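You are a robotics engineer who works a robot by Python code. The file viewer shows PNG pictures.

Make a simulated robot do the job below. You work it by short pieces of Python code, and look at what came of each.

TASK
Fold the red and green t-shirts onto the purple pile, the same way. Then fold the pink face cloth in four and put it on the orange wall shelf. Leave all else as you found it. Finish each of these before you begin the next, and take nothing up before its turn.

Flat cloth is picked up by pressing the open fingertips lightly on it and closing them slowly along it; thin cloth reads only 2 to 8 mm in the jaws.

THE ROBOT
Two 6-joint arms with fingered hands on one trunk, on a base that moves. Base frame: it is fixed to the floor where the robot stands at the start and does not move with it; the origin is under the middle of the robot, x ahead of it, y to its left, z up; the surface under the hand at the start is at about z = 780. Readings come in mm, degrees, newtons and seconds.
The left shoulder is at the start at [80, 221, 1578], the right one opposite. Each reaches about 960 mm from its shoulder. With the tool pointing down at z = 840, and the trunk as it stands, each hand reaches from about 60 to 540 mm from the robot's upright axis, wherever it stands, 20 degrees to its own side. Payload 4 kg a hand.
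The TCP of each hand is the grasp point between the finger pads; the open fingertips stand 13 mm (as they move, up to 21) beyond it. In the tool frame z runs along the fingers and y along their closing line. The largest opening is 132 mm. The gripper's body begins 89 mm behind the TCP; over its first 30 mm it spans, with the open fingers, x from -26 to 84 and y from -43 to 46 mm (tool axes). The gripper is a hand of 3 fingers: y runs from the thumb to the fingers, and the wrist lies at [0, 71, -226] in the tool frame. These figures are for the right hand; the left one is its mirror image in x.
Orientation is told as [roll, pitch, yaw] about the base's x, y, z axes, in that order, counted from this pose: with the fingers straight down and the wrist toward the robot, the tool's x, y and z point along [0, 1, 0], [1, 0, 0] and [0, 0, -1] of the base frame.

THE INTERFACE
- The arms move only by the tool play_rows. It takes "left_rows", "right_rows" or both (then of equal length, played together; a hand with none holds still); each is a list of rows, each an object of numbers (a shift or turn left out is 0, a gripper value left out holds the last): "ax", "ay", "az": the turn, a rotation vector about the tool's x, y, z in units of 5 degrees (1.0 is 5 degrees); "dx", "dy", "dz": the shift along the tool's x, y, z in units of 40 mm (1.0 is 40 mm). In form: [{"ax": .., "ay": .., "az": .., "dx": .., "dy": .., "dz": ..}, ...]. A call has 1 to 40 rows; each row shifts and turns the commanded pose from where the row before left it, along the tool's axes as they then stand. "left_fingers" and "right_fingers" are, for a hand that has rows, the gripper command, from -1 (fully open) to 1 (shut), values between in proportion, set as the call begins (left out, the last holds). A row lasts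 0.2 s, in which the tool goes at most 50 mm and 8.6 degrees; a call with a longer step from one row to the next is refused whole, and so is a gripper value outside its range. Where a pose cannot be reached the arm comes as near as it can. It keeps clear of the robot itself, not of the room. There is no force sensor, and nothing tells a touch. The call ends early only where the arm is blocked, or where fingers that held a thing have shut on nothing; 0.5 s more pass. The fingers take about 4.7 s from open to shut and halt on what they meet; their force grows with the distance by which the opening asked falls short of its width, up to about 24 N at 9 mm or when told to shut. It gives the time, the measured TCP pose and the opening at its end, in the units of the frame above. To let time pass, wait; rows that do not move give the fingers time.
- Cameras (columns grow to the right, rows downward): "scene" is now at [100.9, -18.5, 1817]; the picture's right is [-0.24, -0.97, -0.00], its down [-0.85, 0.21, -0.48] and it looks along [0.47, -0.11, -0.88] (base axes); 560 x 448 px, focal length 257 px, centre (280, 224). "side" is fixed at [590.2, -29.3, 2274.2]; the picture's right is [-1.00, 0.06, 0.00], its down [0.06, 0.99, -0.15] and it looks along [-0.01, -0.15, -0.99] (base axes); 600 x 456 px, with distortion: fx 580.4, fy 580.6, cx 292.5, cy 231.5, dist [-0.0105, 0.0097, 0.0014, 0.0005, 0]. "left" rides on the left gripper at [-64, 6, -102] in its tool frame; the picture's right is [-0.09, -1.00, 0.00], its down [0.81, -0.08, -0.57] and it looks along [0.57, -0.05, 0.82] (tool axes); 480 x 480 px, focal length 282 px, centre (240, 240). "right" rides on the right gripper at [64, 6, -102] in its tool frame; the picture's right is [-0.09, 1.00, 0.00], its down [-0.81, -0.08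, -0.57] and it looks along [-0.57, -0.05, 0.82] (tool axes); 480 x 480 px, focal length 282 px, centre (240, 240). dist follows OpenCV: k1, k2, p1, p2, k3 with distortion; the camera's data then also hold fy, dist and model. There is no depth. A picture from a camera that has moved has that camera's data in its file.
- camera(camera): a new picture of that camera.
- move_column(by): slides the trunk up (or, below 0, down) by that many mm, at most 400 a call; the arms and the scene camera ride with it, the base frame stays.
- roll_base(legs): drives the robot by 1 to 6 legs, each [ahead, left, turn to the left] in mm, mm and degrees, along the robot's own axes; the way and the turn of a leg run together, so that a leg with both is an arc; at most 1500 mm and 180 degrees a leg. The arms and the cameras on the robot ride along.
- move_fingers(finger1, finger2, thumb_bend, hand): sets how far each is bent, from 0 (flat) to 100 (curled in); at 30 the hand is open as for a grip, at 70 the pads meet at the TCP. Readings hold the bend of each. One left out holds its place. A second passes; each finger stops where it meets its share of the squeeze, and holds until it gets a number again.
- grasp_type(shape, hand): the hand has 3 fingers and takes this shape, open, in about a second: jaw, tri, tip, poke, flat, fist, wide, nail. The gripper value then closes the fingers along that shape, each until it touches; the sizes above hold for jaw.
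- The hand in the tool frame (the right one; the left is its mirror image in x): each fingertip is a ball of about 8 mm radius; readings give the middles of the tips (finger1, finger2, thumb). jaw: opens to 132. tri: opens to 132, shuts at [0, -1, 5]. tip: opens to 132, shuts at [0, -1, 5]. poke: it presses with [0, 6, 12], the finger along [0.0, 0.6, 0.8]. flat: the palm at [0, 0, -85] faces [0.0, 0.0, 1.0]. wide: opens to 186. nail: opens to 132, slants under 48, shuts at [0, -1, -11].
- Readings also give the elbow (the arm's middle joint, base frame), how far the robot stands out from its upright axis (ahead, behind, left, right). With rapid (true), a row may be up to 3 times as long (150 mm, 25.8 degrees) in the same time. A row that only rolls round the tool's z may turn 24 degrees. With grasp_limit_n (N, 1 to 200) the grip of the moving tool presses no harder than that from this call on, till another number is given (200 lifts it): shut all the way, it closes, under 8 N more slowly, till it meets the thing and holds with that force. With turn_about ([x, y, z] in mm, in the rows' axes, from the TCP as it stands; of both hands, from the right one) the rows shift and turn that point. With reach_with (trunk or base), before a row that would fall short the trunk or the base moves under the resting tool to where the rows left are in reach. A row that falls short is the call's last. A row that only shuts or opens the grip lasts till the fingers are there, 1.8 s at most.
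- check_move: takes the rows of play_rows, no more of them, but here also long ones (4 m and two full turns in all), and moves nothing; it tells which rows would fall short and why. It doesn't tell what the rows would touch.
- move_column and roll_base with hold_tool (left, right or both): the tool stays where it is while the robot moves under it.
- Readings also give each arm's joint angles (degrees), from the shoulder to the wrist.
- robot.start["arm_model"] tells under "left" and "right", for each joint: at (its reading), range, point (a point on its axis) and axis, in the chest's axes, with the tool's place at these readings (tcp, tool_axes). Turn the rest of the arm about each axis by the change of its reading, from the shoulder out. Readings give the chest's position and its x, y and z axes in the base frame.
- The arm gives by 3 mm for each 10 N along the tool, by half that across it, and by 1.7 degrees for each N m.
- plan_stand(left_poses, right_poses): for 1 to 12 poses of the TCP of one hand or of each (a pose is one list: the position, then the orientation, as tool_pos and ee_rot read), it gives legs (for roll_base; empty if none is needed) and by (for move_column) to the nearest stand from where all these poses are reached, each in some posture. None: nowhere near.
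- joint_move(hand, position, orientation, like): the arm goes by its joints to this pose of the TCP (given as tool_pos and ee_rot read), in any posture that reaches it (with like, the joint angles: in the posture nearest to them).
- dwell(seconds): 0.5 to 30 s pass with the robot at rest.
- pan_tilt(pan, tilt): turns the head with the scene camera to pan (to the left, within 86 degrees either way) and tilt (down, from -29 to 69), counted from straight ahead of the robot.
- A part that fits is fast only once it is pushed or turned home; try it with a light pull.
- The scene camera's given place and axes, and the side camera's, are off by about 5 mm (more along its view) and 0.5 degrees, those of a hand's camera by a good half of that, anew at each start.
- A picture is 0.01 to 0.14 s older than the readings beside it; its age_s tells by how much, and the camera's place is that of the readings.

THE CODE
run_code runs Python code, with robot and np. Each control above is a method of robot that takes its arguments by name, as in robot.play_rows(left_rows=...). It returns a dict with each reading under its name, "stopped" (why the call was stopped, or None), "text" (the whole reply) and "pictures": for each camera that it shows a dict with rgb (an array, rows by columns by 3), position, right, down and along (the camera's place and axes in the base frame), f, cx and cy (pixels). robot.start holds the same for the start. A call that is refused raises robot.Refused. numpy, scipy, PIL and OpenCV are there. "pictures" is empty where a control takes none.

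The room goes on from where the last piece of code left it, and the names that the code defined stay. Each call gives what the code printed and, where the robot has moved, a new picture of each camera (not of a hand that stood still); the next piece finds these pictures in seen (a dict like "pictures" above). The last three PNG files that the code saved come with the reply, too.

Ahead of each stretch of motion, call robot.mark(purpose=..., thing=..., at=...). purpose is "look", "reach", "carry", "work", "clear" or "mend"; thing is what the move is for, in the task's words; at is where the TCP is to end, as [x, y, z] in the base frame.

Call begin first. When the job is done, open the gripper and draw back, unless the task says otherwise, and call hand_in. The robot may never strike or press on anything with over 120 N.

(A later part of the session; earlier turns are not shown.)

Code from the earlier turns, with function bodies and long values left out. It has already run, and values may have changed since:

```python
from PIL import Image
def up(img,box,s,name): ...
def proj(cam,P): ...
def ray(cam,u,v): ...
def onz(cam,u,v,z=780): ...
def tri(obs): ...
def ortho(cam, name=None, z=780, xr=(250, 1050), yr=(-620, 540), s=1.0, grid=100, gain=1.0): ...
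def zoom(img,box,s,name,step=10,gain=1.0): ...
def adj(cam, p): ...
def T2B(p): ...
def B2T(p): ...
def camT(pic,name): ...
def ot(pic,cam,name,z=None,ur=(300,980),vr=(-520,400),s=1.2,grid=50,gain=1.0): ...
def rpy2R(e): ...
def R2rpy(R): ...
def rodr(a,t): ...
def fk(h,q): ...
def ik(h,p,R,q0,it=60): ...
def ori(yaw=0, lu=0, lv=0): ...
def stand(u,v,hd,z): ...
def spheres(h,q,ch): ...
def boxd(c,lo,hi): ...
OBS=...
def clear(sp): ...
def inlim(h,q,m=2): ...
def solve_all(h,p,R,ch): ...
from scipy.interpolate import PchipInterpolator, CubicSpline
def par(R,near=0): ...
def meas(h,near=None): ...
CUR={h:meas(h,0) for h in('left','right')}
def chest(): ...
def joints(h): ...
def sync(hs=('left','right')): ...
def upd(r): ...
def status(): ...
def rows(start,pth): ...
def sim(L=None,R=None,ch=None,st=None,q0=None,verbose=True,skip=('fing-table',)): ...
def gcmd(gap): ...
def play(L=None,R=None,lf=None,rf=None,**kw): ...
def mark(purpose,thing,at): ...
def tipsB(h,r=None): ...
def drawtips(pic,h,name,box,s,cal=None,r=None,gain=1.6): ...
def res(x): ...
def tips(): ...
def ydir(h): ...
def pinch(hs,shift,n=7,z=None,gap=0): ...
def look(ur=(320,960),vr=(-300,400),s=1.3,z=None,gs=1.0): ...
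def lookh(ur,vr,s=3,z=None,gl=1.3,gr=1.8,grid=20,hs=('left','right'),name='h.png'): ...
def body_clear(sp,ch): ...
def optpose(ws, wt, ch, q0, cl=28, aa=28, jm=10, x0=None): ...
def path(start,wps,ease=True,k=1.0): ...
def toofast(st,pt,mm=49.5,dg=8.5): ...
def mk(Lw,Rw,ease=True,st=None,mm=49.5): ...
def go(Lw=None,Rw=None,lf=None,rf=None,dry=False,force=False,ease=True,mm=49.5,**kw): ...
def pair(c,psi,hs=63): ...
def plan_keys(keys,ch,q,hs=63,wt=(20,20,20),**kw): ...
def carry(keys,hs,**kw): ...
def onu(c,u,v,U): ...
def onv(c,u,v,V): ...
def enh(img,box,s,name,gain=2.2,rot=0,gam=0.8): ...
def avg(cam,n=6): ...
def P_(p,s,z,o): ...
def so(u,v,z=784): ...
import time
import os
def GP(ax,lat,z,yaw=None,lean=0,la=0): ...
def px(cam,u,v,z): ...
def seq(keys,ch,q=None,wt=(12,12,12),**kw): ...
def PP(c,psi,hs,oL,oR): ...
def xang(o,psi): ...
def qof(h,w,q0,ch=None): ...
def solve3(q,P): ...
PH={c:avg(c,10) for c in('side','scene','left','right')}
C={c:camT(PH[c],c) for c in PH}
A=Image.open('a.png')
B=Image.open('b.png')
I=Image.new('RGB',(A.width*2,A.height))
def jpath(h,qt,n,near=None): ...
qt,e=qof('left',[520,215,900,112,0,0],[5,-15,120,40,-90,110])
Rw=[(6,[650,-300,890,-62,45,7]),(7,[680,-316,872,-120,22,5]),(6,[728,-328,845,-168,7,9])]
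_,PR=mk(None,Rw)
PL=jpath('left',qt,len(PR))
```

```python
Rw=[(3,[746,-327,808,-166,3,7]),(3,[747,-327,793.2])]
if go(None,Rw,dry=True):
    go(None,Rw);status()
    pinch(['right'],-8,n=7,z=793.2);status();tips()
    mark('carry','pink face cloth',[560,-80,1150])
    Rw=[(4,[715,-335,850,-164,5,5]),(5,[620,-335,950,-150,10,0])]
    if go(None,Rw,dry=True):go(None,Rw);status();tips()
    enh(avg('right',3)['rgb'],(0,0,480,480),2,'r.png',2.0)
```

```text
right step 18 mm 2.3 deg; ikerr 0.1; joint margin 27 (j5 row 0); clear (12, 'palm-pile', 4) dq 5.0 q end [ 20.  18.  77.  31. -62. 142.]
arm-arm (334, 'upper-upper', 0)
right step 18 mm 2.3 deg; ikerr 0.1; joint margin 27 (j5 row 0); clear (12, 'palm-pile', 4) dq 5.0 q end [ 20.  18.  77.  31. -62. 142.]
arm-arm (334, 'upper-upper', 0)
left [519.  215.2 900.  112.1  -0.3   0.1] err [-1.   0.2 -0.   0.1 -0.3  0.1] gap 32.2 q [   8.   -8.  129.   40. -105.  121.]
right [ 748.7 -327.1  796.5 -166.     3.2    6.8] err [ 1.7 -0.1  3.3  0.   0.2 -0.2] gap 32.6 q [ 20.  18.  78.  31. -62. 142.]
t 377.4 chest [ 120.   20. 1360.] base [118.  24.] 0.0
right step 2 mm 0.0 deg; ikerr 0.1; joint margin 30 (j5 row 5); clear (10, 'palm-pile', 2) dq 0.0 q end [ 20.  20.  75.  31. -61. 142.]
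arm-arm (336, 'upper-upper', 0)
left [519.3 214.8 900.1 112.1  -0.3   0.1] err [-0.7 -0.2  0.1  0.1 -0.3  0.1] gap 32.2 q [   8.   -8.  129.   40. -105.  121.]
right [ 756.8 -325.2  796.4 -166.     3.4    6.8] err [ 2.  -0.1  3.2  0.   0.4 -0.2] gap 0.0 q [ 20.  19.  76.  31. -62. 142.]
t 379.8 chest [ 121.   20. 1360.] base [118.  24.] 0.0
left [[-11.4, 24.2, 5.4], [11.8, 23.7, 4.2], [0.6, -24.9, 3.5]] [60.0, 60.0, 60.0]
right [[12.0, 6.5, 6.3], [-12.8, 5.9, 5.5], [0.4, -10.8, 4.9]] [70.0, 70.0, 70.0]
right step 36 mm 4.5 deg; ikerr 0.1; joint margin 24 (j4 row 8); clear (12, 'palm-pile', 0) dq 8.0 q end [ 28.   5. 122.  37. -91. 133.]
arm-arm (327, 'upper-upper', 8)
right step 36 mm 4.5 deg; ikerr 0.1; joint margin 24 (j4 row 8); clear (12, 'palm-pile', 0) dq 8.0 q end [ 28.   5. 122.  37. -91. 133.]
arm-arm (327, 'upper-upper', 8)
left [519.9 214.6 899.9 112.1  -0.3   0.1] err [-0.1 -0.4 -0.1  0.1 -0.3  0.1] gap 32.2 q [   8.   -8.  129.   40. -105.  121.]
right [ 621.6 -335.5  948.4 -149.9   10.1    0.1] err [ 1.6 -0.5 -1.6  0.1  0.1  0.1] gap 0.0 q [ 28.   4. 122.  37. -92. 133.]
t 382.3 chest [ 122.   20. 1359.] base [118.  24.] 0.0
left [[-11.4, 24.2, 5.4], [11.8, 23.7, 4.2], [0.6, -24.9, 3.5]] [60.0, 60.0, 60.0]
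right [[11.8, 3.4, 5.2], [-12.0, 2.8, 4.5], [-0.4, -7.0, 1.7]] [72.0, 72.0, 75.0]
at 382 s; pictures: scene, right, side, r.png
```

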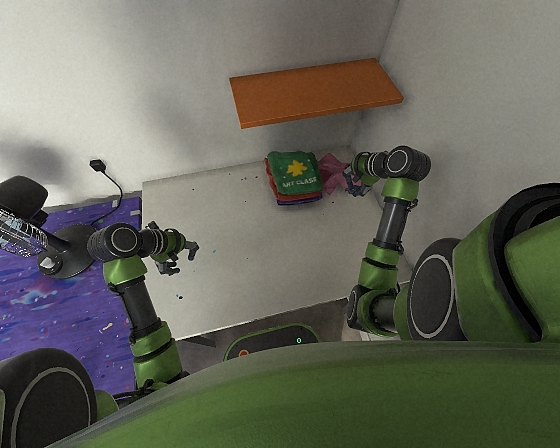

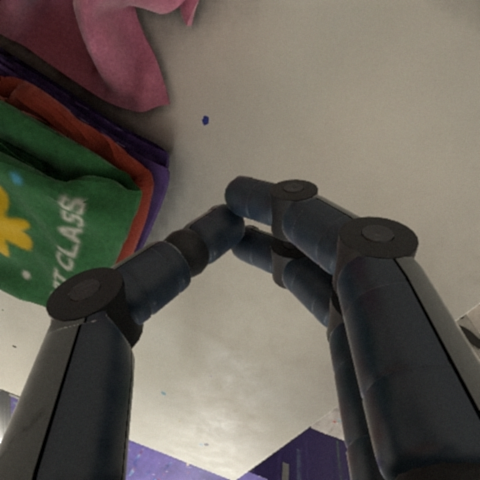

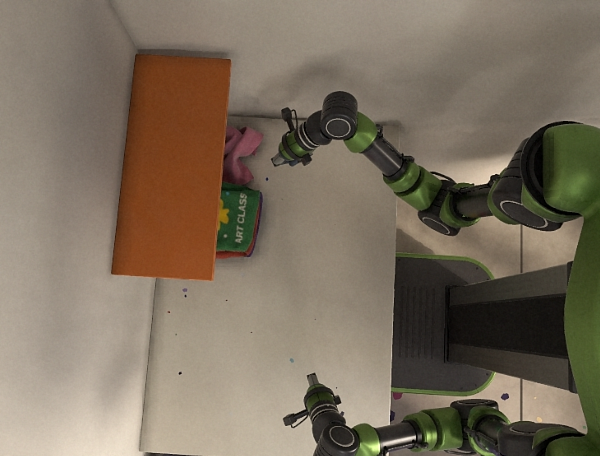

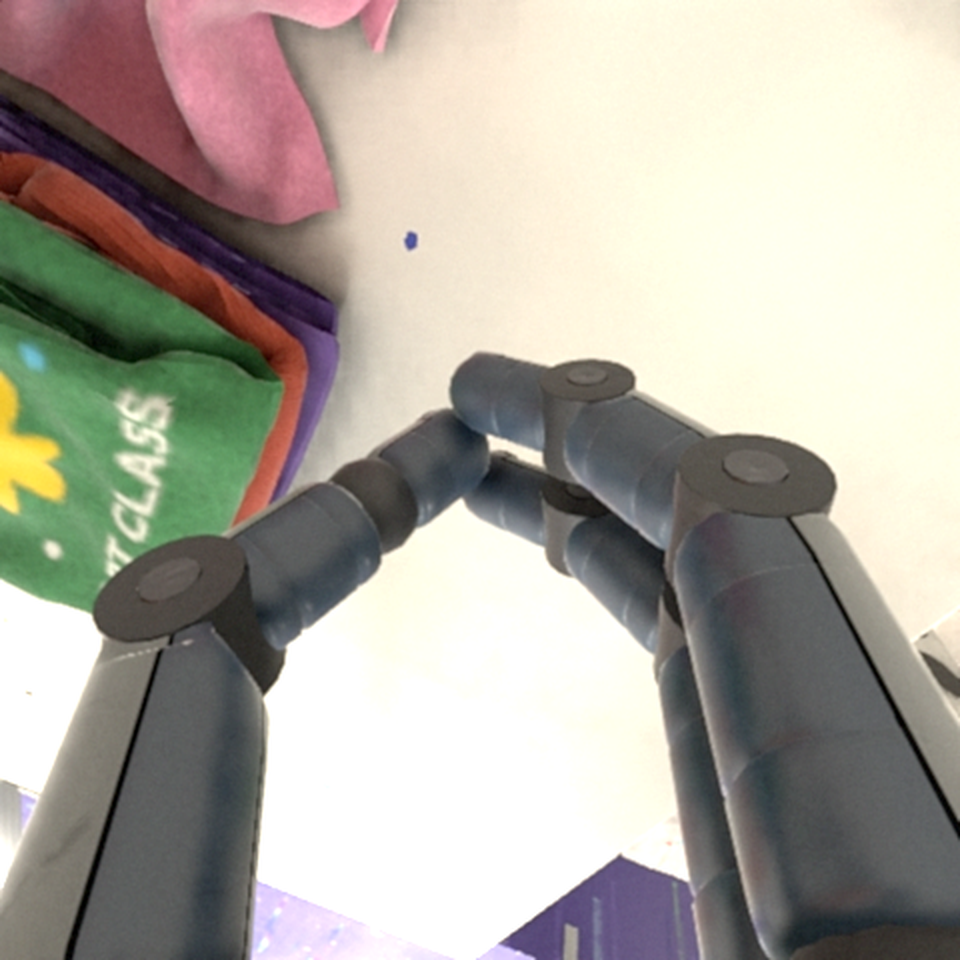

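```python
mark('mend','pink face cloth',[765,-327,794])
Rw=[(6,[720,-333,860,-163,4,6]),(3,[757,-329,825,-166,1,8])]
if go(None,Rw,dry=True):
    go(None,Rw,rf=gcmd(34));status()
    p=avg('right',5);ot(p,'right','h.png',784,(700,840),(-400,-270),6,20,gain=2.6)
```

```text
right step 30 mm 3.6 deg; ikerr 0.2; joint margin 24 (j4 row 0); clear (24, 'fing-pile', 8) dq 7.0 q end [ 20.  22.  78.  30. -68. 145.]
arm-arm (327, 'upper-upper', 0)
right step 30 mm 3.6 deg; ikerr 0.2; joint margin 24 (j4 row 0); clear (24, 'fing-pile', 8) dq 7.0 q end [ 20.  22.  78.  30. -68. 145.]
arm-arm (327, 'upper-upper', 0)
left [519.5 214.5 900.  112.1  -0.3   0.1] err [-0.5 -0.5 -0.   0.1 -0.3  0.1] gap 32.2 q [   8.   -8.  129.   40. -105.  121.]
right [ 758.8 -328.3  824.9 -165.7    1.1    7.9] err [ 1.8  0.7 -0.1  0.3  0.1 -0.1] gap 34.0 q [ 20.  21.  79.  30. -68. 145.]
t 384.7 chest [ 122.   19. 1359.] base [118.  24.] 0.0
at 385 s; pictures: scene, right, side, h.png
```

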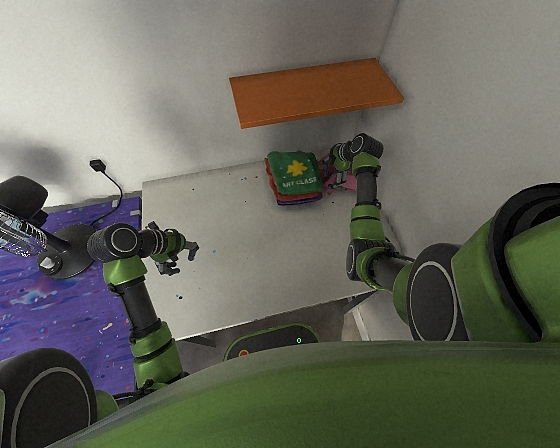

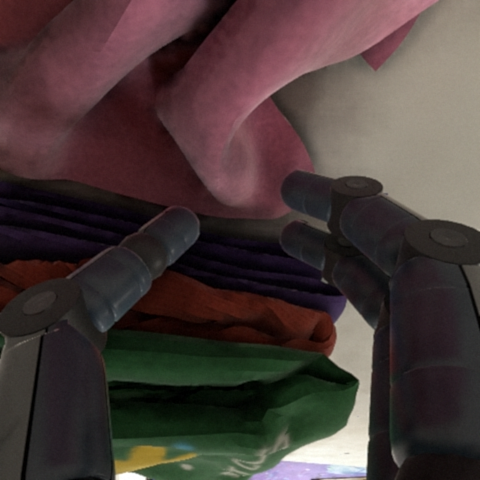

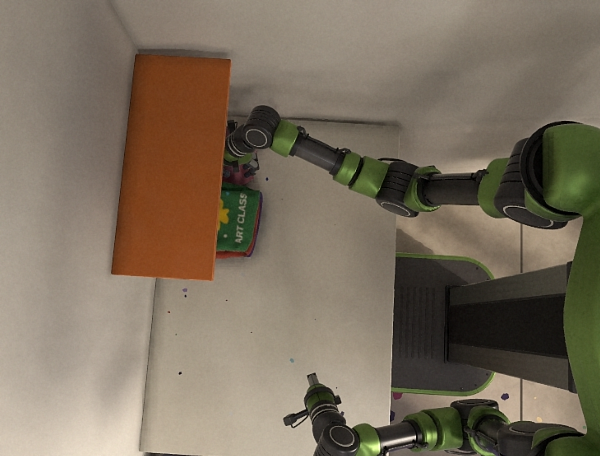

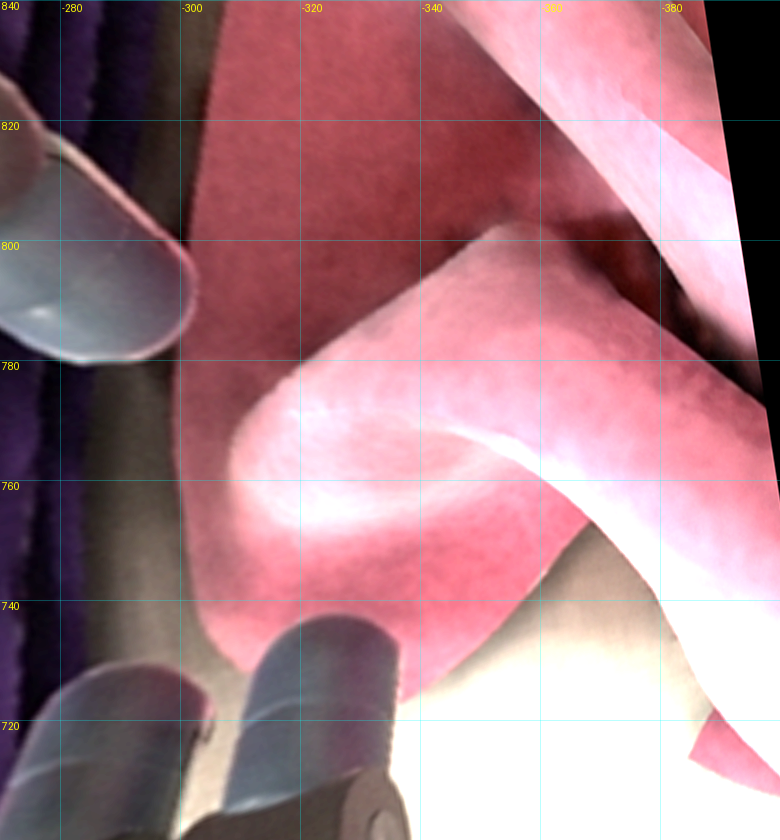

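```python
Rw=[(2,[752,-324,803,-169,0,9]),(2,[752,-324,793.5])]
if go(None,Rw,dry=True):
    go(None,Rw);status()
    pinch(['right'],0,n=8,z=793.5);status();tips()
    mark('carry','pink face cloth',[560,-80,1150])
    go(None,[(4,[728,-333,845,-166,4,6])]);status();tips()
    enh(avg('right',3)['rgb'],(0,0,480,480),2,'r.png',2.2)
```

```text
right step 13 mm 1.7 deg; ikerr 0.2; joint margin 25 (j5 row 1); clear (12, 'palm-pile', 3) dq 2.0 q end [ 20.  21.  74.  29. -63. 147.]
arm-arm (337, 'upper-upper', 1)
right step 13 mm 1.7 deg; ikerr 0.2; joint margin 25 (j5 row 1); clear (12, 'palm-pile', 3) dq 2.0 q end [ 20.  21.  74.  29. -63. 147.]
arm-arm (337, 'upper-upper', 1)
left [519.3 215.  899.9 112.1  -0.3   0.1] err [-0.7 -0.  -0.1  0.1 -0.3  0.1] gap 32.2 q [   8.   -8.  129.   40. -105.  121.]
right [ 754.2 -323.7  797.2 -168.7    0.1    9. ] err [2.2 0.3 3.7 0.3 0.1 0. ] gap 34.8 q [ 20.  21.  74.  30. -64. 147.]
t 386.0 chest [ 121.   20. 1360.] base [118.  24.] 0.0
right step 0 mm 0.0 deg; ikerr 0.1; joint margin 26 (j5 row 0); clear (12, 'palm-pile', 0) dq 0.0 q end [ 20.  21.  73.  30. -63. 146.]
arm-arm (338, 'upper-upper', 0)
left [519.6 214.7 900.  112.1  -0.3   0.1] err [-0.4 -0.3 -0.   0.1 -0.3  0.1] gap 32.2 q [   8.   -8.  129.   40. -105.  121.]
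right [ 754.6 -323.7  795.5 -168.5    0.3    9. ] err [2.6 0.3 2.  0.5 0.3 0. ] gap 5.9 q [ 20.  21.  75.  30. -64. 146.]
t 390.2 chest [ 121.   20. 1359.] base [118.  24.] 0.0
left [[-11.4, 24.2, 5.4], [11.8, 23.7, 4.2], [0.6, -24.9, 3.5]] [60.0, 60.0, 60.0]
right [[11.7, 6.8, 2.8], [-11.9, 5.9, 5.8], [0.2, -9.1, 1.9]] [71.0, 71.0, 68.0]
right step 20 mm 2.1 deg; ikerr 0.1; joint margin 26 (j5 row 0); clear (14, 'palm-pile', 0) dq 6.0 q end [ 21.  16.  89.  29. -70. 145.]
arm-arm (334, 'upper-upper', 3)
left [519.8 214.6 900.  112.1  -0.3   0.1] err [-0.2 -0.4 -0.   0.1 -0.3  0.1] gap 32.2 q [   8.   -8.  129.   40. -105.  121.]
right [ 729.3 -331.9  844.2 -165.8    4.2    6.1] err [ 1.3  1.1 -0.8  0.2  0.2  0.1] gap 5.9 q [ 21.  15.  90.  30. -70. 145.]
t 391.5 chest [ 122.   20. 1359.] base [118.  24.] 0.0
left [[-11.4, 24.2, 5.4], [11.8, 23.7, 4.2], [0.6, -24.9, 3.5]] [60.0, 60.0, 60.0]
right [[11.7, 6.8, 2.8], [-11.9, 5.7, 4.0], [0.2, -9.1, 1.9]] [71.0, 71.0, 68.0]
at 392 s; pictures: scene, right, side, r.png
```

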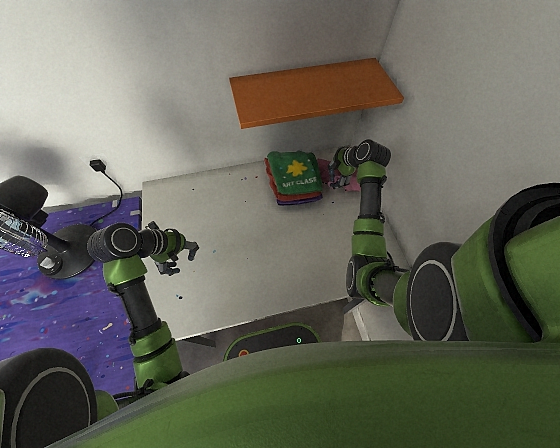

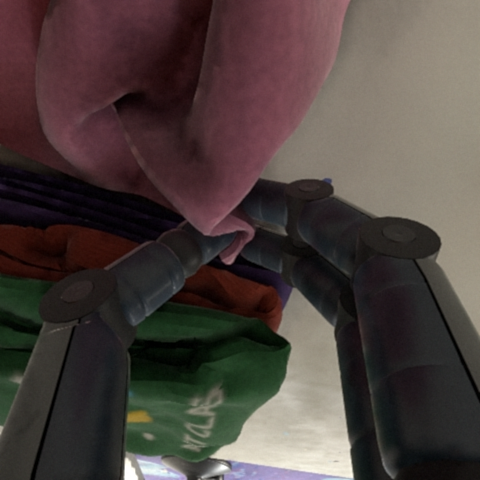

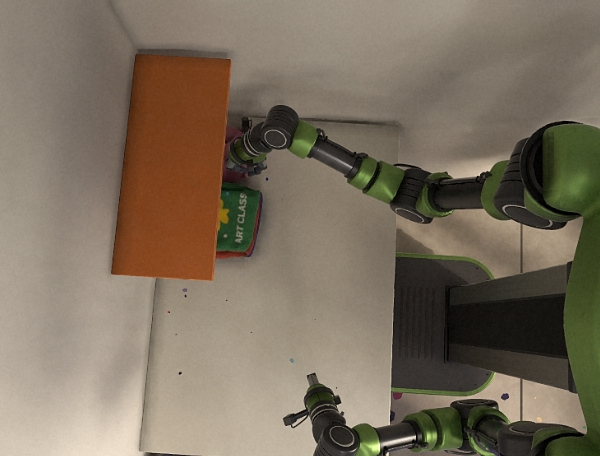

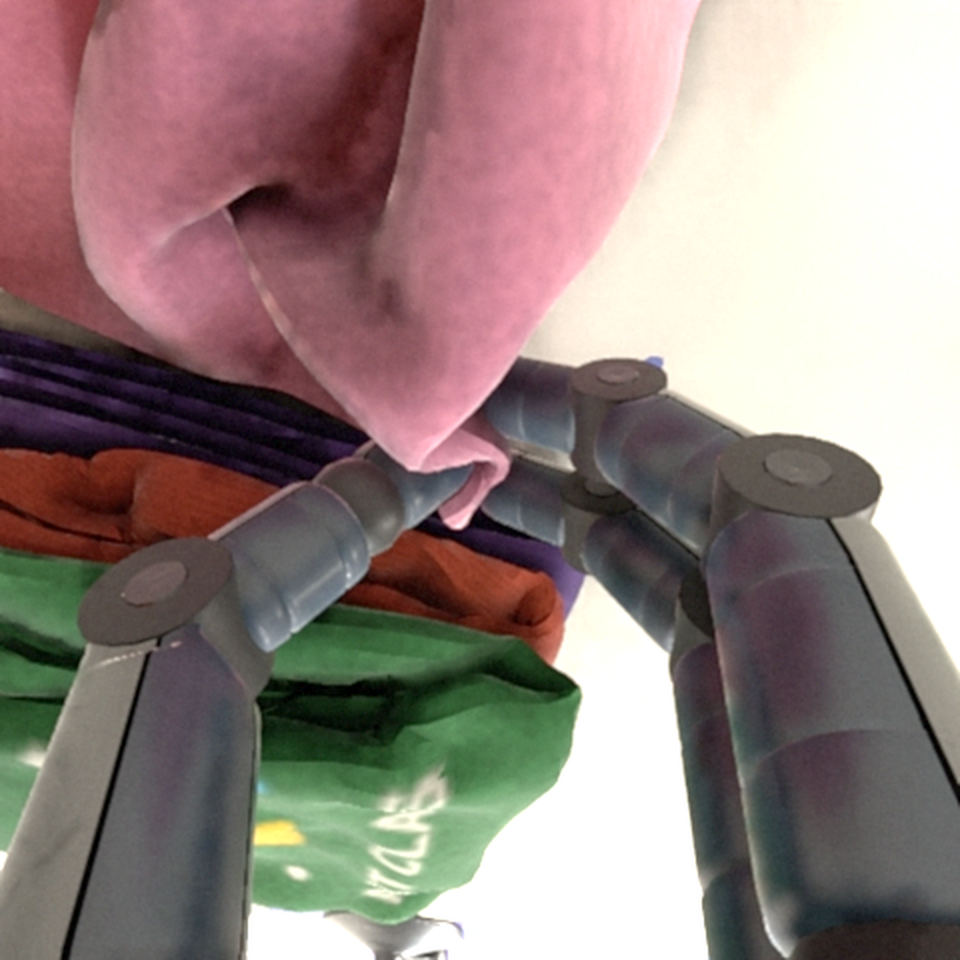

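```python
Rw=[(5,[620,-335,950,-150,10,0]),(5,[555,-305,1075,-130,32,0]),(6,[570,-130,1140,-100,42,5])]
if go(None,Rw,dry=True):
    go(None,Rw);status();tips()
    PH={c:avg(c,4) for c in('side','scene','left','right')}
    I=Image.new('RGB',(1800,900));enh(PH['side']['rgb'],(200,130,380,310),5,'t.png',1.5);I.paste(Image.open('t.png'),(0,0));enh(PH['scene']['rgb'],(230,120,410,300),5,'t.png',1.9);I.paste(Image.open('t.png'),(900,0));os.remove('t.png');I.save('o.png')
    enh(PH['right']['rgb'],(0,0,480,480),2,'r.png',1.8)
```

```text
right step 43 mm 6.8 deg; ikerr 0.1; joint margin -9 (j2 row 15); clear (32, 'fing-pile', 0) dq 9.0 q end [   5.    3.  156.   49. -103.  117.]
arm-arm (293, 'palm-fing', 15)
at 392 s; pictures: none, as the robot has not moved
```

```python
q={'right':joints('right')};x0=None
for w in[[630,-335,950,-150,10,0],[600,-300,1070,-130,15,0],[620,-150,1130,-105,20,10],[620,-20,1130,-90,25,15],[540,-70,960,-90,15,5],[450,-150,810,-90,10,0]]:
    W,q,c,_=optpose({'right':w},{'right':[0,0,0,15,15,15]},chest(),q,jm=6,cl=20);print(np.round(W['right']),round(c,1),np.round(q['right']))
```

```text
[ 630. -335.  950. -150.   10.    0.] 0.0 [ 27.   6. 120.  37. -91. 134.]
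[ 600. -300. 1070. -132.   18.    1.] 0.0 [  28.   12.  136.   51. -109.  133.]
[ 620. -150. 1130. -107.   23.   13.] 0.0 [  11.   18.  138.   61. -109.  135.]
[ 620.  -20. 1130.  -90.   25.   15.] 0.0 [  -9.   19.  136.   52. -106.  128.]
[540. -70. 960. -90.  15.   5.] 0.0 [  -8.   -6.  135.   44. -102.  113.]
[ 450. -150.  810.  -90.   10.    0.] 0.0 [  6. -26. 127.  41. -94.  86.]
at 392 s; pictures: none, as the robot has not moved
```

```python
Rw=[(5,[635,-335,945,-150,10,0]),(5,[595,-305,1070,-132,18,1]),(4,[612,-165,1132,-109,23,13]),(4,[620,-20,1135,-90,25,15])]
if go(None,Rw,dry=True):
    go(None,Rw);status();tips()
    PH={c:avg(c,4) for c in('side','scene','left','right')}
    I=Image.new('RGB',(1800,900));enh(PH['side']['rgb'],(200,180,380,360),5,'t.png',1.5);I.paste(Image.open('t.png'),(0,0));enh(PH['scene']['rgb'],(190,110,370,290),5,'t.png',1.9);I.paste(Image.open('t.png'),(900,0));os.remove('t.png');I.save('o.png')
    enh(PH['right']['rgb'],(0,0,480,480),2,'r.png',1.8)
```

```text
right step 48 mm 6.9 deg; ikerr 0.1; joint margin 4 (j4 row 11); clear (32, 'fing-pile', 0) dq 8.0 q end [  -9.   19.  136.   52. -107.  129.]
arm-arm (219, 'palm-fing', 17)
right step 48 mm 6.9 deg; ikerr 0.1; joint margin 4 (j4 row 11); clear (32, 'fing-pile', 0) dq 8.0 q end [  -9.   19.  136.   52. -107.  129.]
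arm-arm (219, 'palm-fing', 17)
left [519.8 215.  899.8 112.1  -0.3   0.1] err [-0.2  0.  -0.2  0.1 -0.3  0.1] gap 32.2 q [   8.   -8.  129.   40. -105.  121.]
right [ 619.1  -21.4 1133.8  -89.8   25.    15.2] err [-0.9 -1.4 -1.2  0.2 -0.   0.2] gap 5.5 q [  -9.   19.  137.   52. -107.  129.]
t 396.4 chest [ 122.   20. 1359.] base [118.  24.] 0.0
left [[-11.4, 24.2, 5.4], [11.8, 23.7, 4.2], [0.6, -24.9, 3.5]] [60.0, 60.0, 60.0]
right [[11.6, 7.7, 3.3], [-11.8, 5.9, 4.3], [0.2, -9.1, 1.9]] [71.0, 72.0, 68.0]
at 397 s; pictures: scene, right, side, o.png, r.png
```

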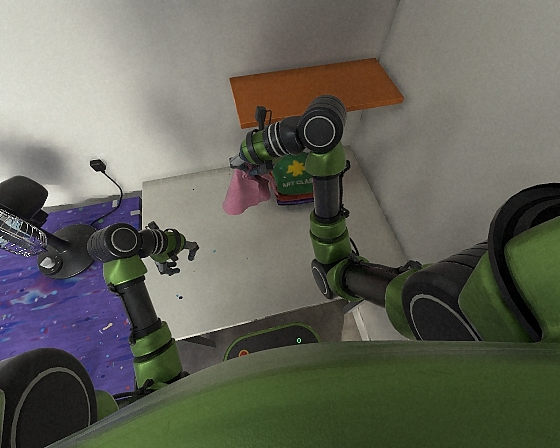

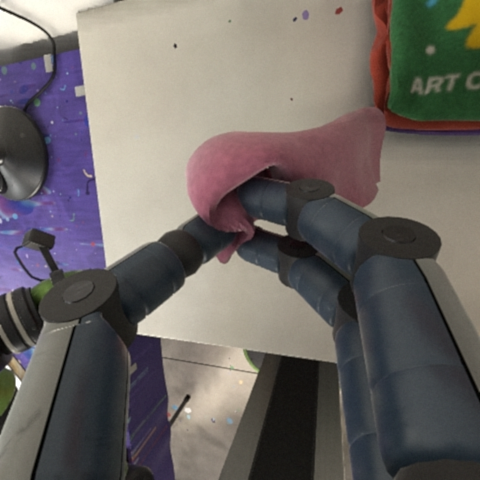

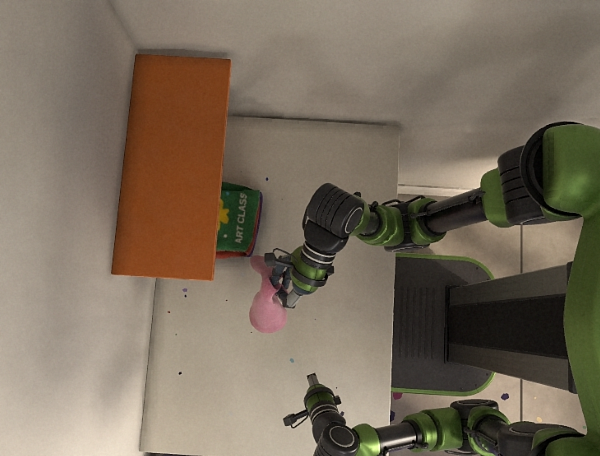

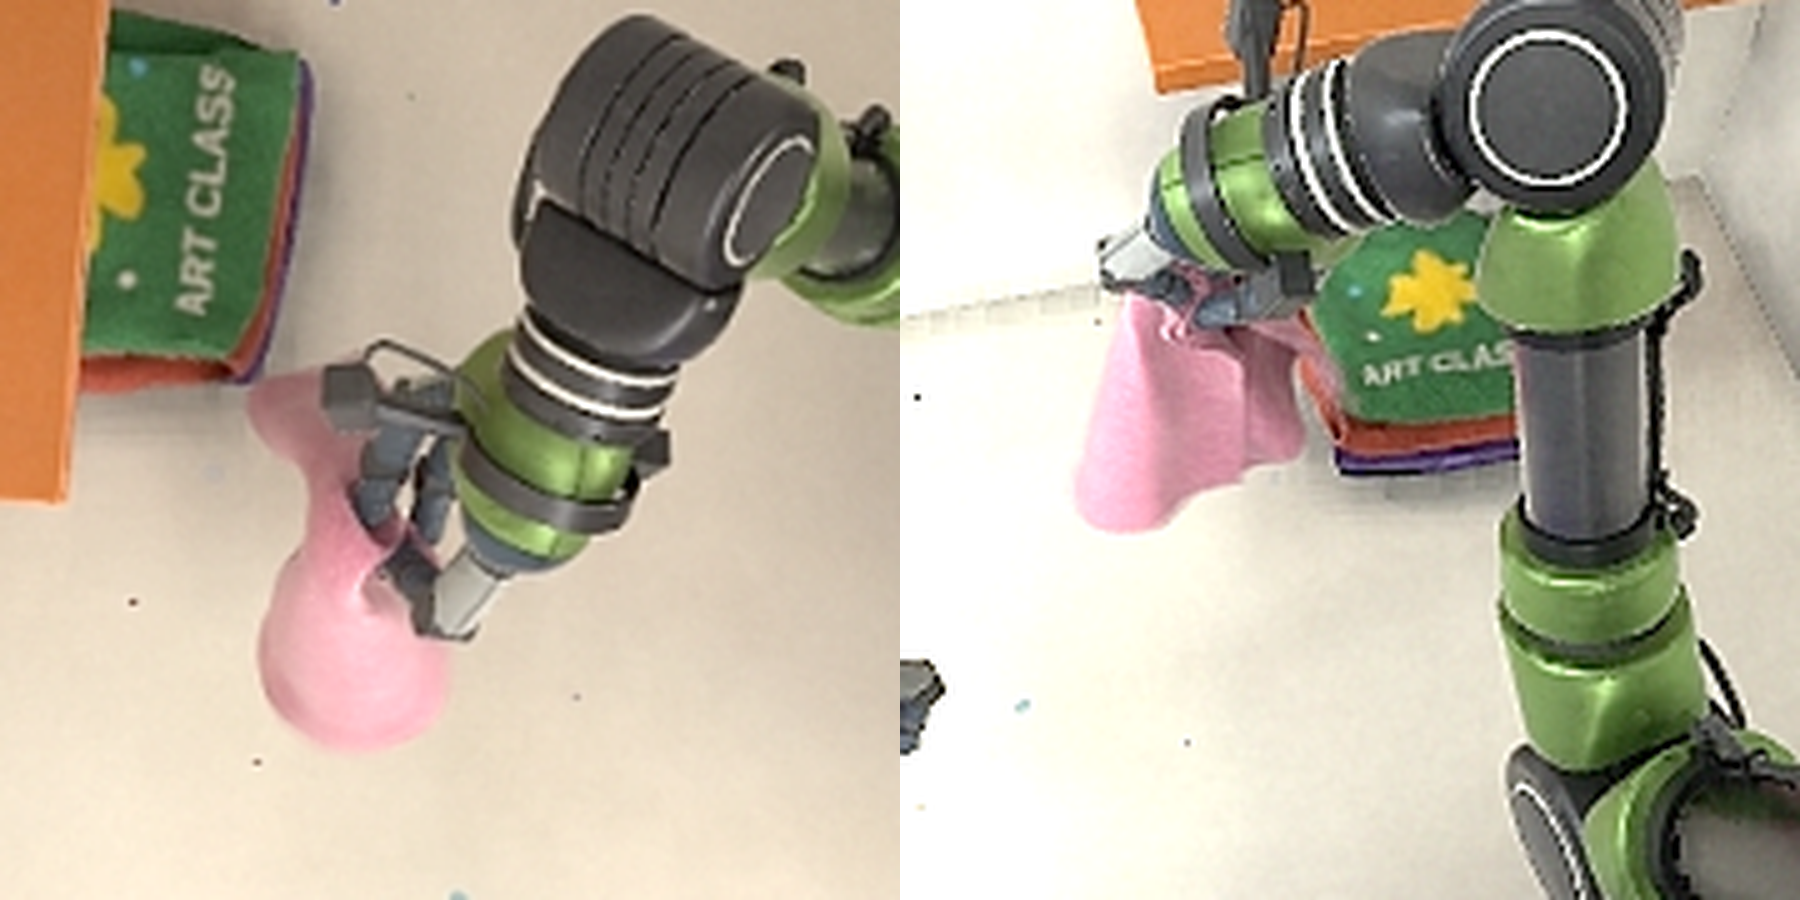

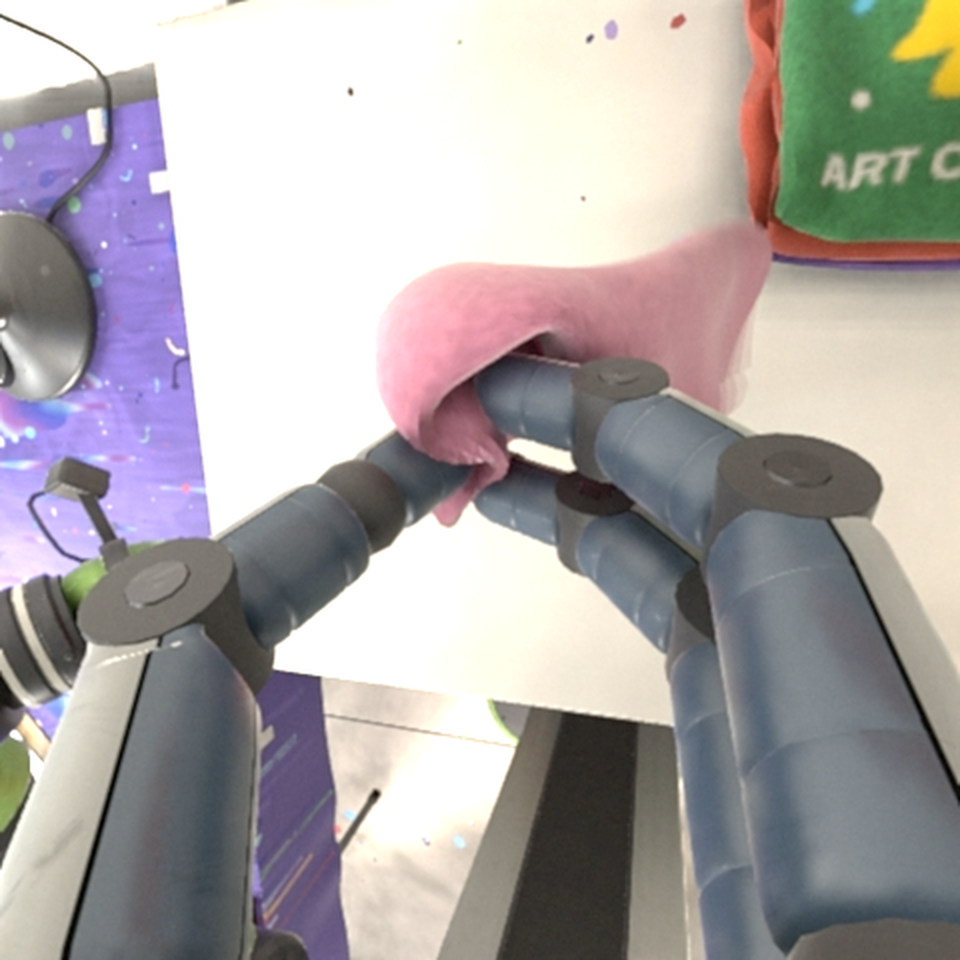

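```python
time.sleep(1.5)
PH={c:avg(c,8) for c in('side','scene','right')};C={c:camT(PH[c],c) for c in PH}
I=Image.new('RGB',(1800,900));enh(PH['side']['rgb'],(225,245,325,345),9,'t.png',1.3,gam=1.2);I.paste(Image.open('t.png'),(0,0));enh(PH['scene']['rgb'],(205,140,305,240),9,'t.png',1.7,gam=1.2);I.paste(Image.open('t.png'),(900,0));os.remove('t.png');I.save('o.png')
enh(PH['right']['rgb'],(150,80,420,300),4,'r.png',1.6,gam=1.1)
```

```text
at 402 s; pictures: o.png, r.png
```

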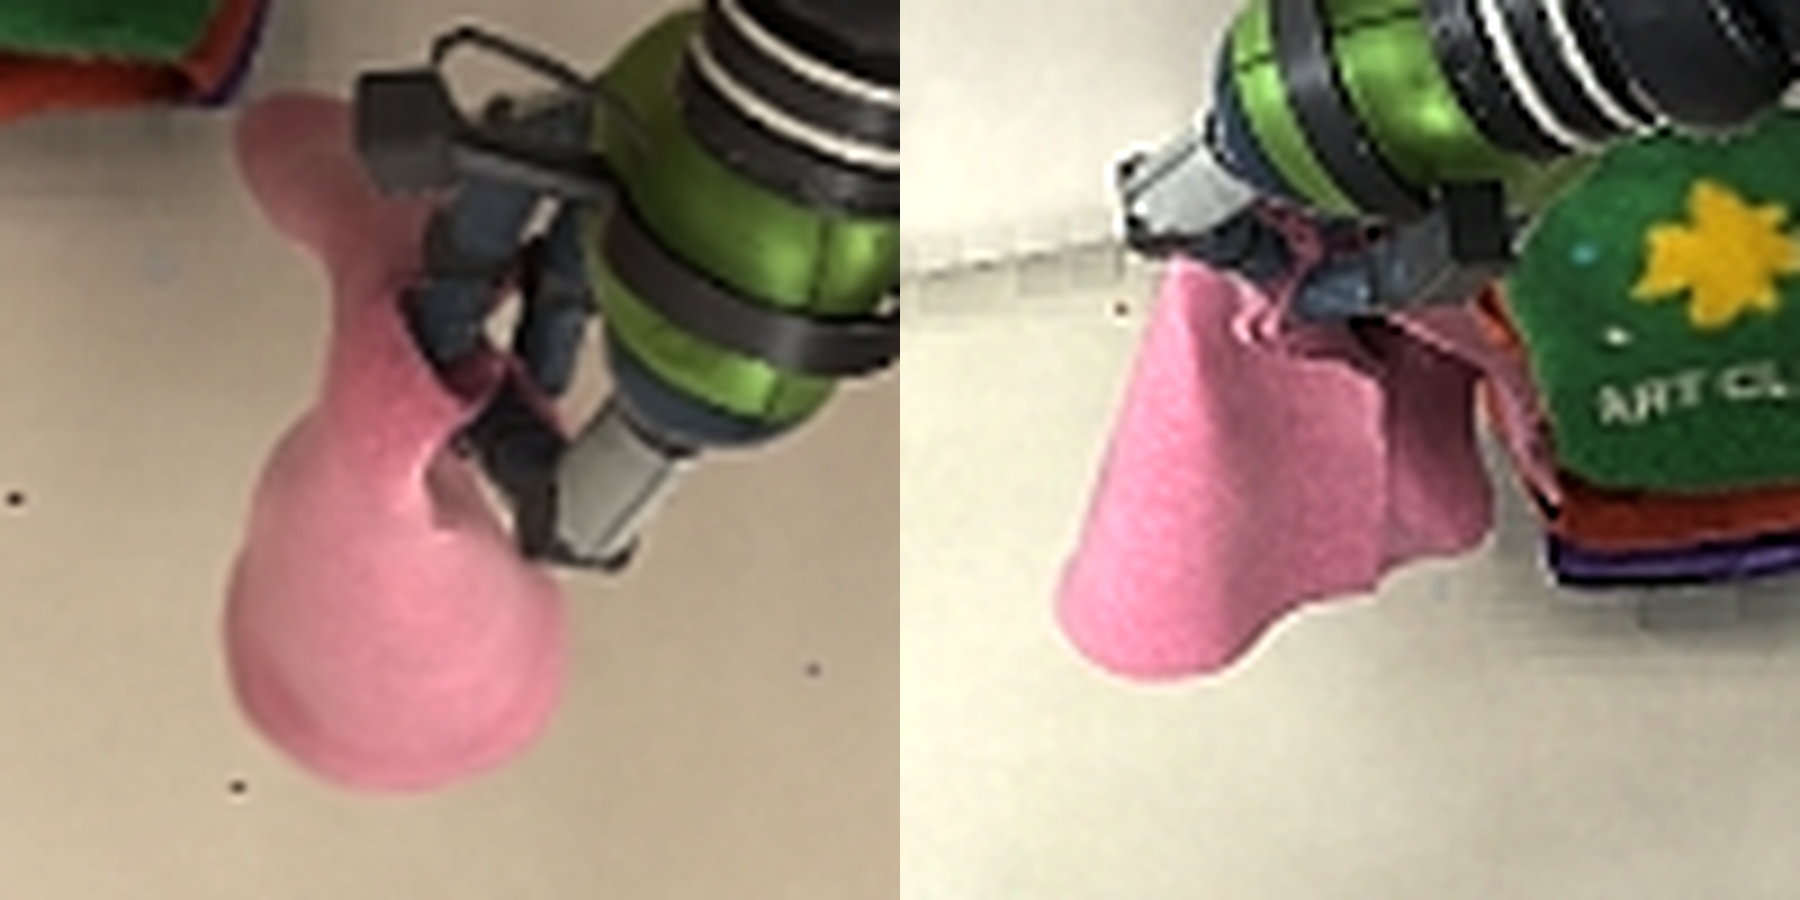

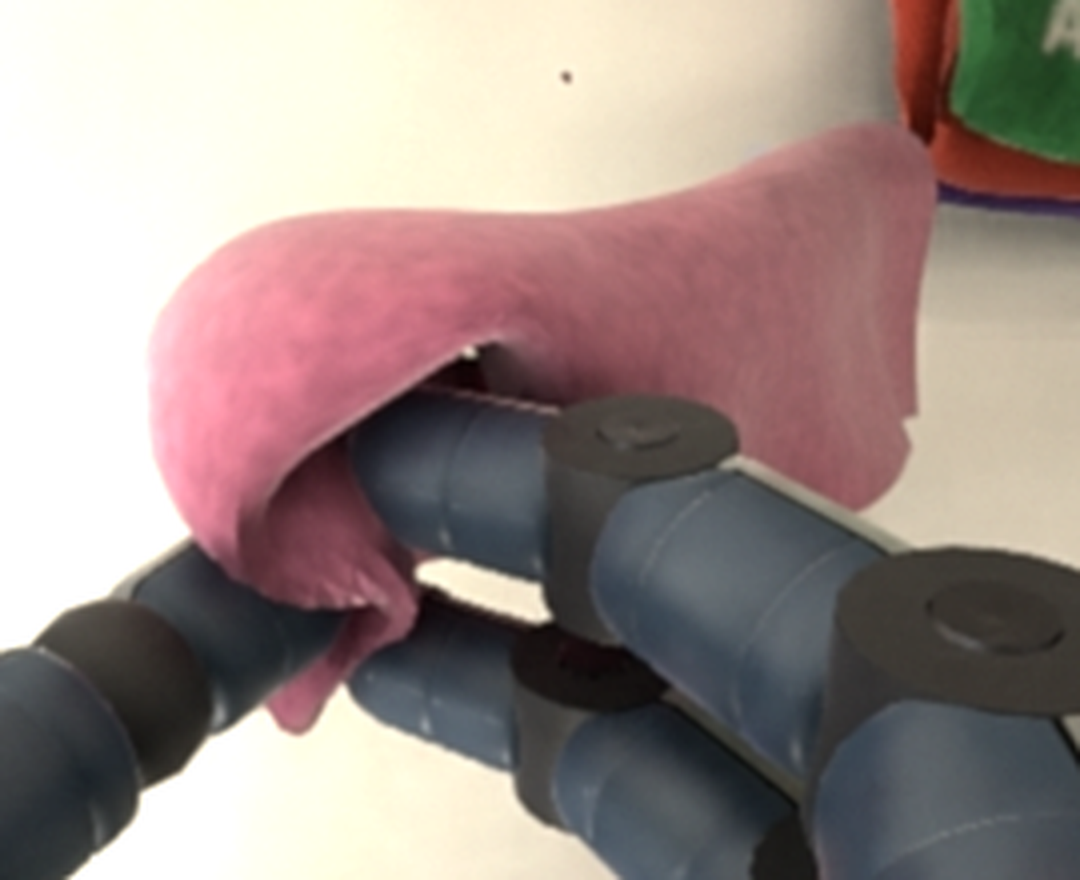

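```python
print('rim',tri([(C['scene'],233.9,215.6),(C['side'],287,320.5)]))
print('leftmost',tri([(C['scene'],222.5,207),(C['side'],268,333)]))
print('A',tri([(C['scene'],278,195.5),(C['right'],378.8,183.8)]))
for u in(600,620,640,660,680):print(u,np.round(onu(C['scene'],258,205.3,u)),np.round(onu(C['scene'],258.8,183,u)),np.round(onu(C['scene'],270.5,198,u)))
print(np.round(onz(C['side'],252,261,900)),np.round(onz(C['side'],260,255,900)))
```

```text
rim (array([602.5,  43.2, 958.8]), [array([-0.3,  0.1]), array([-0. , -0.4])])
leftmost (array([643.8,  72.9, 952.2]), [array([-0.5,  0.2]), array([-0. , -0.7])])
A (array([635. , -98.5, 968.8]), [array([ 0.2, -0.1]), array([-0.8,  0. ])])
600 [600. -31. 992.] [ 600.  -40. 1093.] [ 600.  -68. 1016.]
620 [620. -33. 960.] [ 620.  -42. 1066.] [620. -72. 986.]
640 [640. -35. 929.] [ 640.  -45. 1040.] [640. -76. 956.]
660 [660. -37. 897.] [ 660.  -47. 1013.] [660. -79. 925.]
680 [680. -39. 866.] [680. -49. 987.] [680. -83. 895.]
[695. -91. 900.] [ 677. -107.  900.]
at 402 s; pictures: none, as the robot has not moved
```

```python
R0w=list(CUR['right'])
for lw in[[530,-30,965,90,65,-25],[560,-70,975,90,70,-20],[640,-98,980,90,70,-15],[640,-98,980,90,80,-25]]:
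    seq([([530,100,930,100,35,-15],R0w),(lw,R0w)],chest(),wt=(10,10,10))
print('rot')
for yw in(-130,-160):
    seq([([520,60,950,95,50,-20],[620,-40,1135,(yw-90)/2,22,10]),([600,0,965,90,70,-30],[630,-40,1135,yw,20,8])],chest(),wt=(10,10,10))
```

```text
[530. 100. 930. 100.  35. -15.] [ 620.  -20. 1135.  -90.   25.   15.] 0.0 [ -6. -27. 136.  53. -66.  91.] [  -9.   19.  136.   52. -107.  129.]
[530. -30. 965.  90.  65. -25.] [ 620.  -20. 1135.  -90.   25.   15.] 0.0 [-41. -28. 126.  58. -20.  62.] [  -9.   19.  136.   52. -107.  129.]
[530. 100. 930. 100.  35. -15.] [ 620.  -20. 1135.  -90.   25.   15.] 0.0 [ -6. -27. 136.  53. -66.  91.] [  -9.   19.  136.   52. -107.  129.]
[560. -70. 975.  90.  70. -20.] [ 620.  -20. 1135.  -90.   25.   15.] 0.0 [-48. -20. 121.  23. -16.  90.] [  -9.   19.  136.   52. -107.  129.]
[530. 100. 930. 100.  35. -15.] [ 620.  -20. 1135.  -90.   25.   15.] 0.0 [ -6. -27. 136.  53. -66.  91.] [  -9.   19.  136.   52. -107.  129.]
[640. -98. 980.  90.  70. -15.] [ 620.  -20. 1135.  -90.   25.   15.] 0.0 [-43.  -7. 112.  21. -23.  91.] [  -9.   19.  136.   52. -107.  129.]
[530. 100. 930. 100.  35. -15.] [ 620.  -20. 1135.  -90.   25.   15.] 0.0 [ -6. -27. 136.  53. -66.  91.] [  -9.   19.  136.   52. -107.  129.]
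[640. -98. 980.  90.  80. -25.] [ 620.  -20. 1135.  -90.   25.   15.] 0.0 [-40.  -9. 105.  90. -15.  19.] [  -9.   19.  136.   52. -107.  129.]
rot
[520.  60. 950.  95.  50. -20.] [ 620.  -40. 1135. -110.   22.   10.] 0.0 [-17. -34. 135.  60. -47.  72.] [ -10.   19.  139.   40. -105.  144.]
[600.   0. 965.  90.  70. -30.] [ 630.  -40. 1135. -130.   20.    8.] 0.0 [-23. -22. 117.  89. -36.  31.] [ -13.   19.  139.   25. -101.  158.]
[520.  60. 950.  95.  50. -20.] [ 620.  -40. 1135. -125.   22.   10.] 0.0 [-17. -34. 135.  60. -47.  72.] [ -12.   17.  141.   30. -100.  154.]
[600.   0. 965.  90.  70. -30.] [ 630.  -40. 1135. -148.   24.    0.] 0.0 [-23. -22. 117.  89. -36.  31.] [-23.  17. 141.  -0. -97. 166.]
at 402 s; pictures: none, as the robot has not moved
```

```python
status();tips()
P={c:avg(c,4) for c in ('scene','side','left','right')}
I=Image.new('RGB',(1160,936))
I.paste(Image.fromarray(P['scene']['rgb']),(0,0));I.paste(Image.fromarray(P['side']['rgb']),(560,0))
I.paste(Image.fromarray(np.clip(P['left']['rgb']*1.3,0,255).astype('u1')),(0,456));I.paste(Image.fromarray(np.clip(P['right']['rgb']*1.6,0,255).astype('u1')),(560,456))
I.save('all.png')
look(ur=(320,960),vr=(-320,400),s=1.0,gs=1.4)
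```

```text
left [519.8 215.  899.8 112.1  -0.3   0.1] err [-0.2  0.  -0.2  0.1 -0.3  0.1] gap 32.2 q [   8.   -8.  129.   40. -105.  121.]
right [ 619.1  -21.4 1133.8  -89.8   25.    15.2] err [-0.9 -1.4 -1.2  0.2 -0.   0.2] gap 5.5 q [  -9.   19.  137.   52. -107.  129.]
t 396.4 chest [ 122.   20. 1359.] base [118.  24.] 0.0
left [[-11.4, 24.2, 5.4], [11.8, 23.7, 4.2], [0.6, -24.9, 3.5]] [60.0, 60.0, 60.0]
right [[11.6, 7.7, 3.3], [-11.8, 5.9, 4.3], [0.2, -9.1, 1.9]] [71.0, 72.0, 68.0]
at 402 s; pictures: all.png, o.png
```

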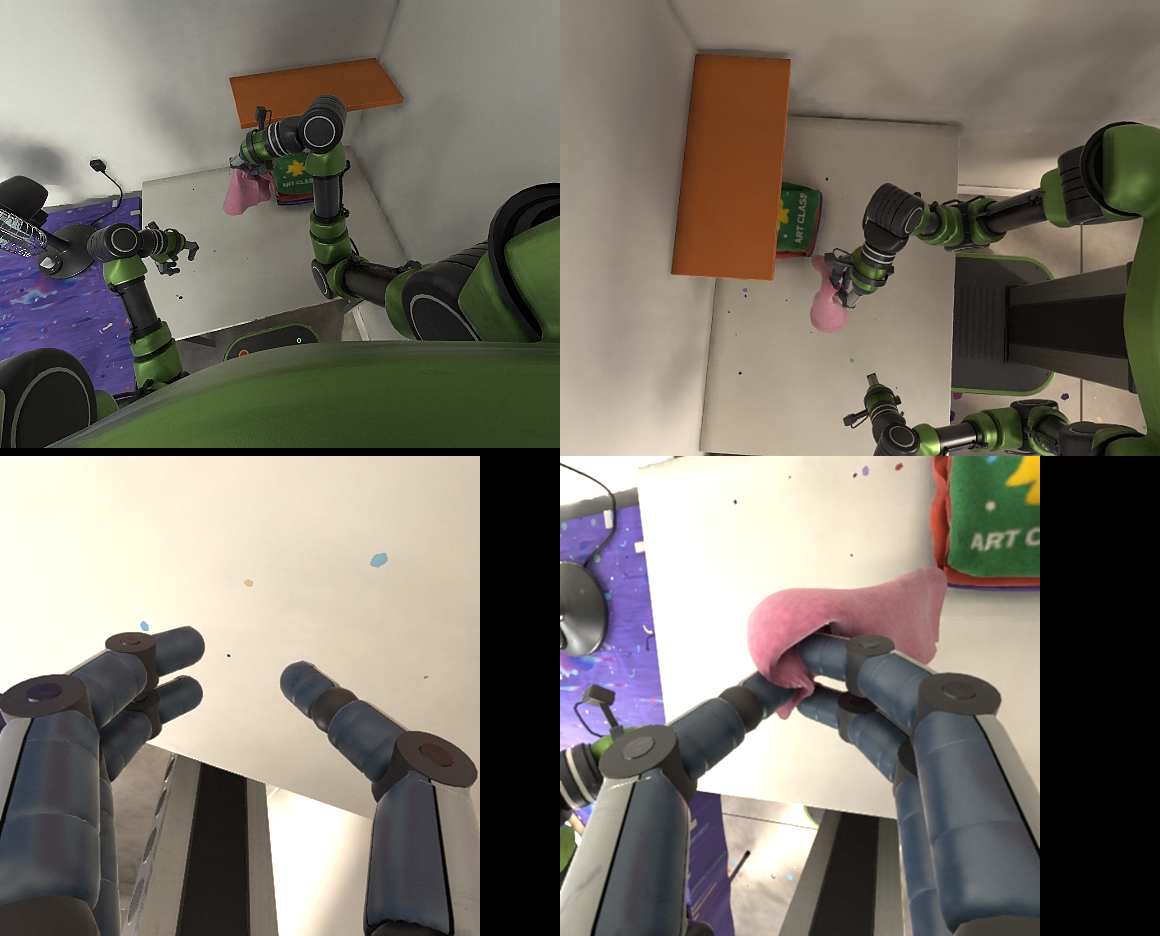

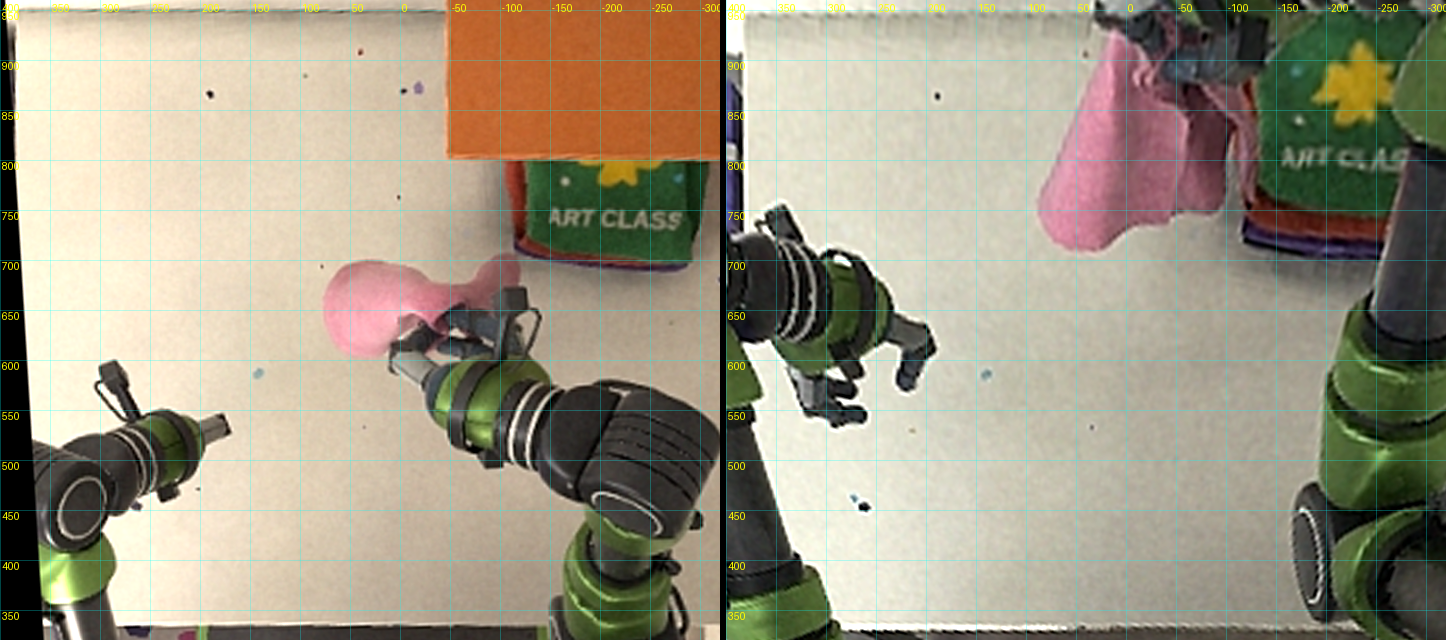

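```python
enh(P['scene']['rgb'],(205,130,315,230),9,'s1.png',gain=1.5)
enh(P['side']['rgb'],(225,235,335,345),8,'s2.png',gain=1.4)
enh(P['right']['rgb'],(160,90,420,290),4,'s3.png',gain=1.3)
```

```text
at 402 s; pictures: s1.png, s2.png, s3.png
```

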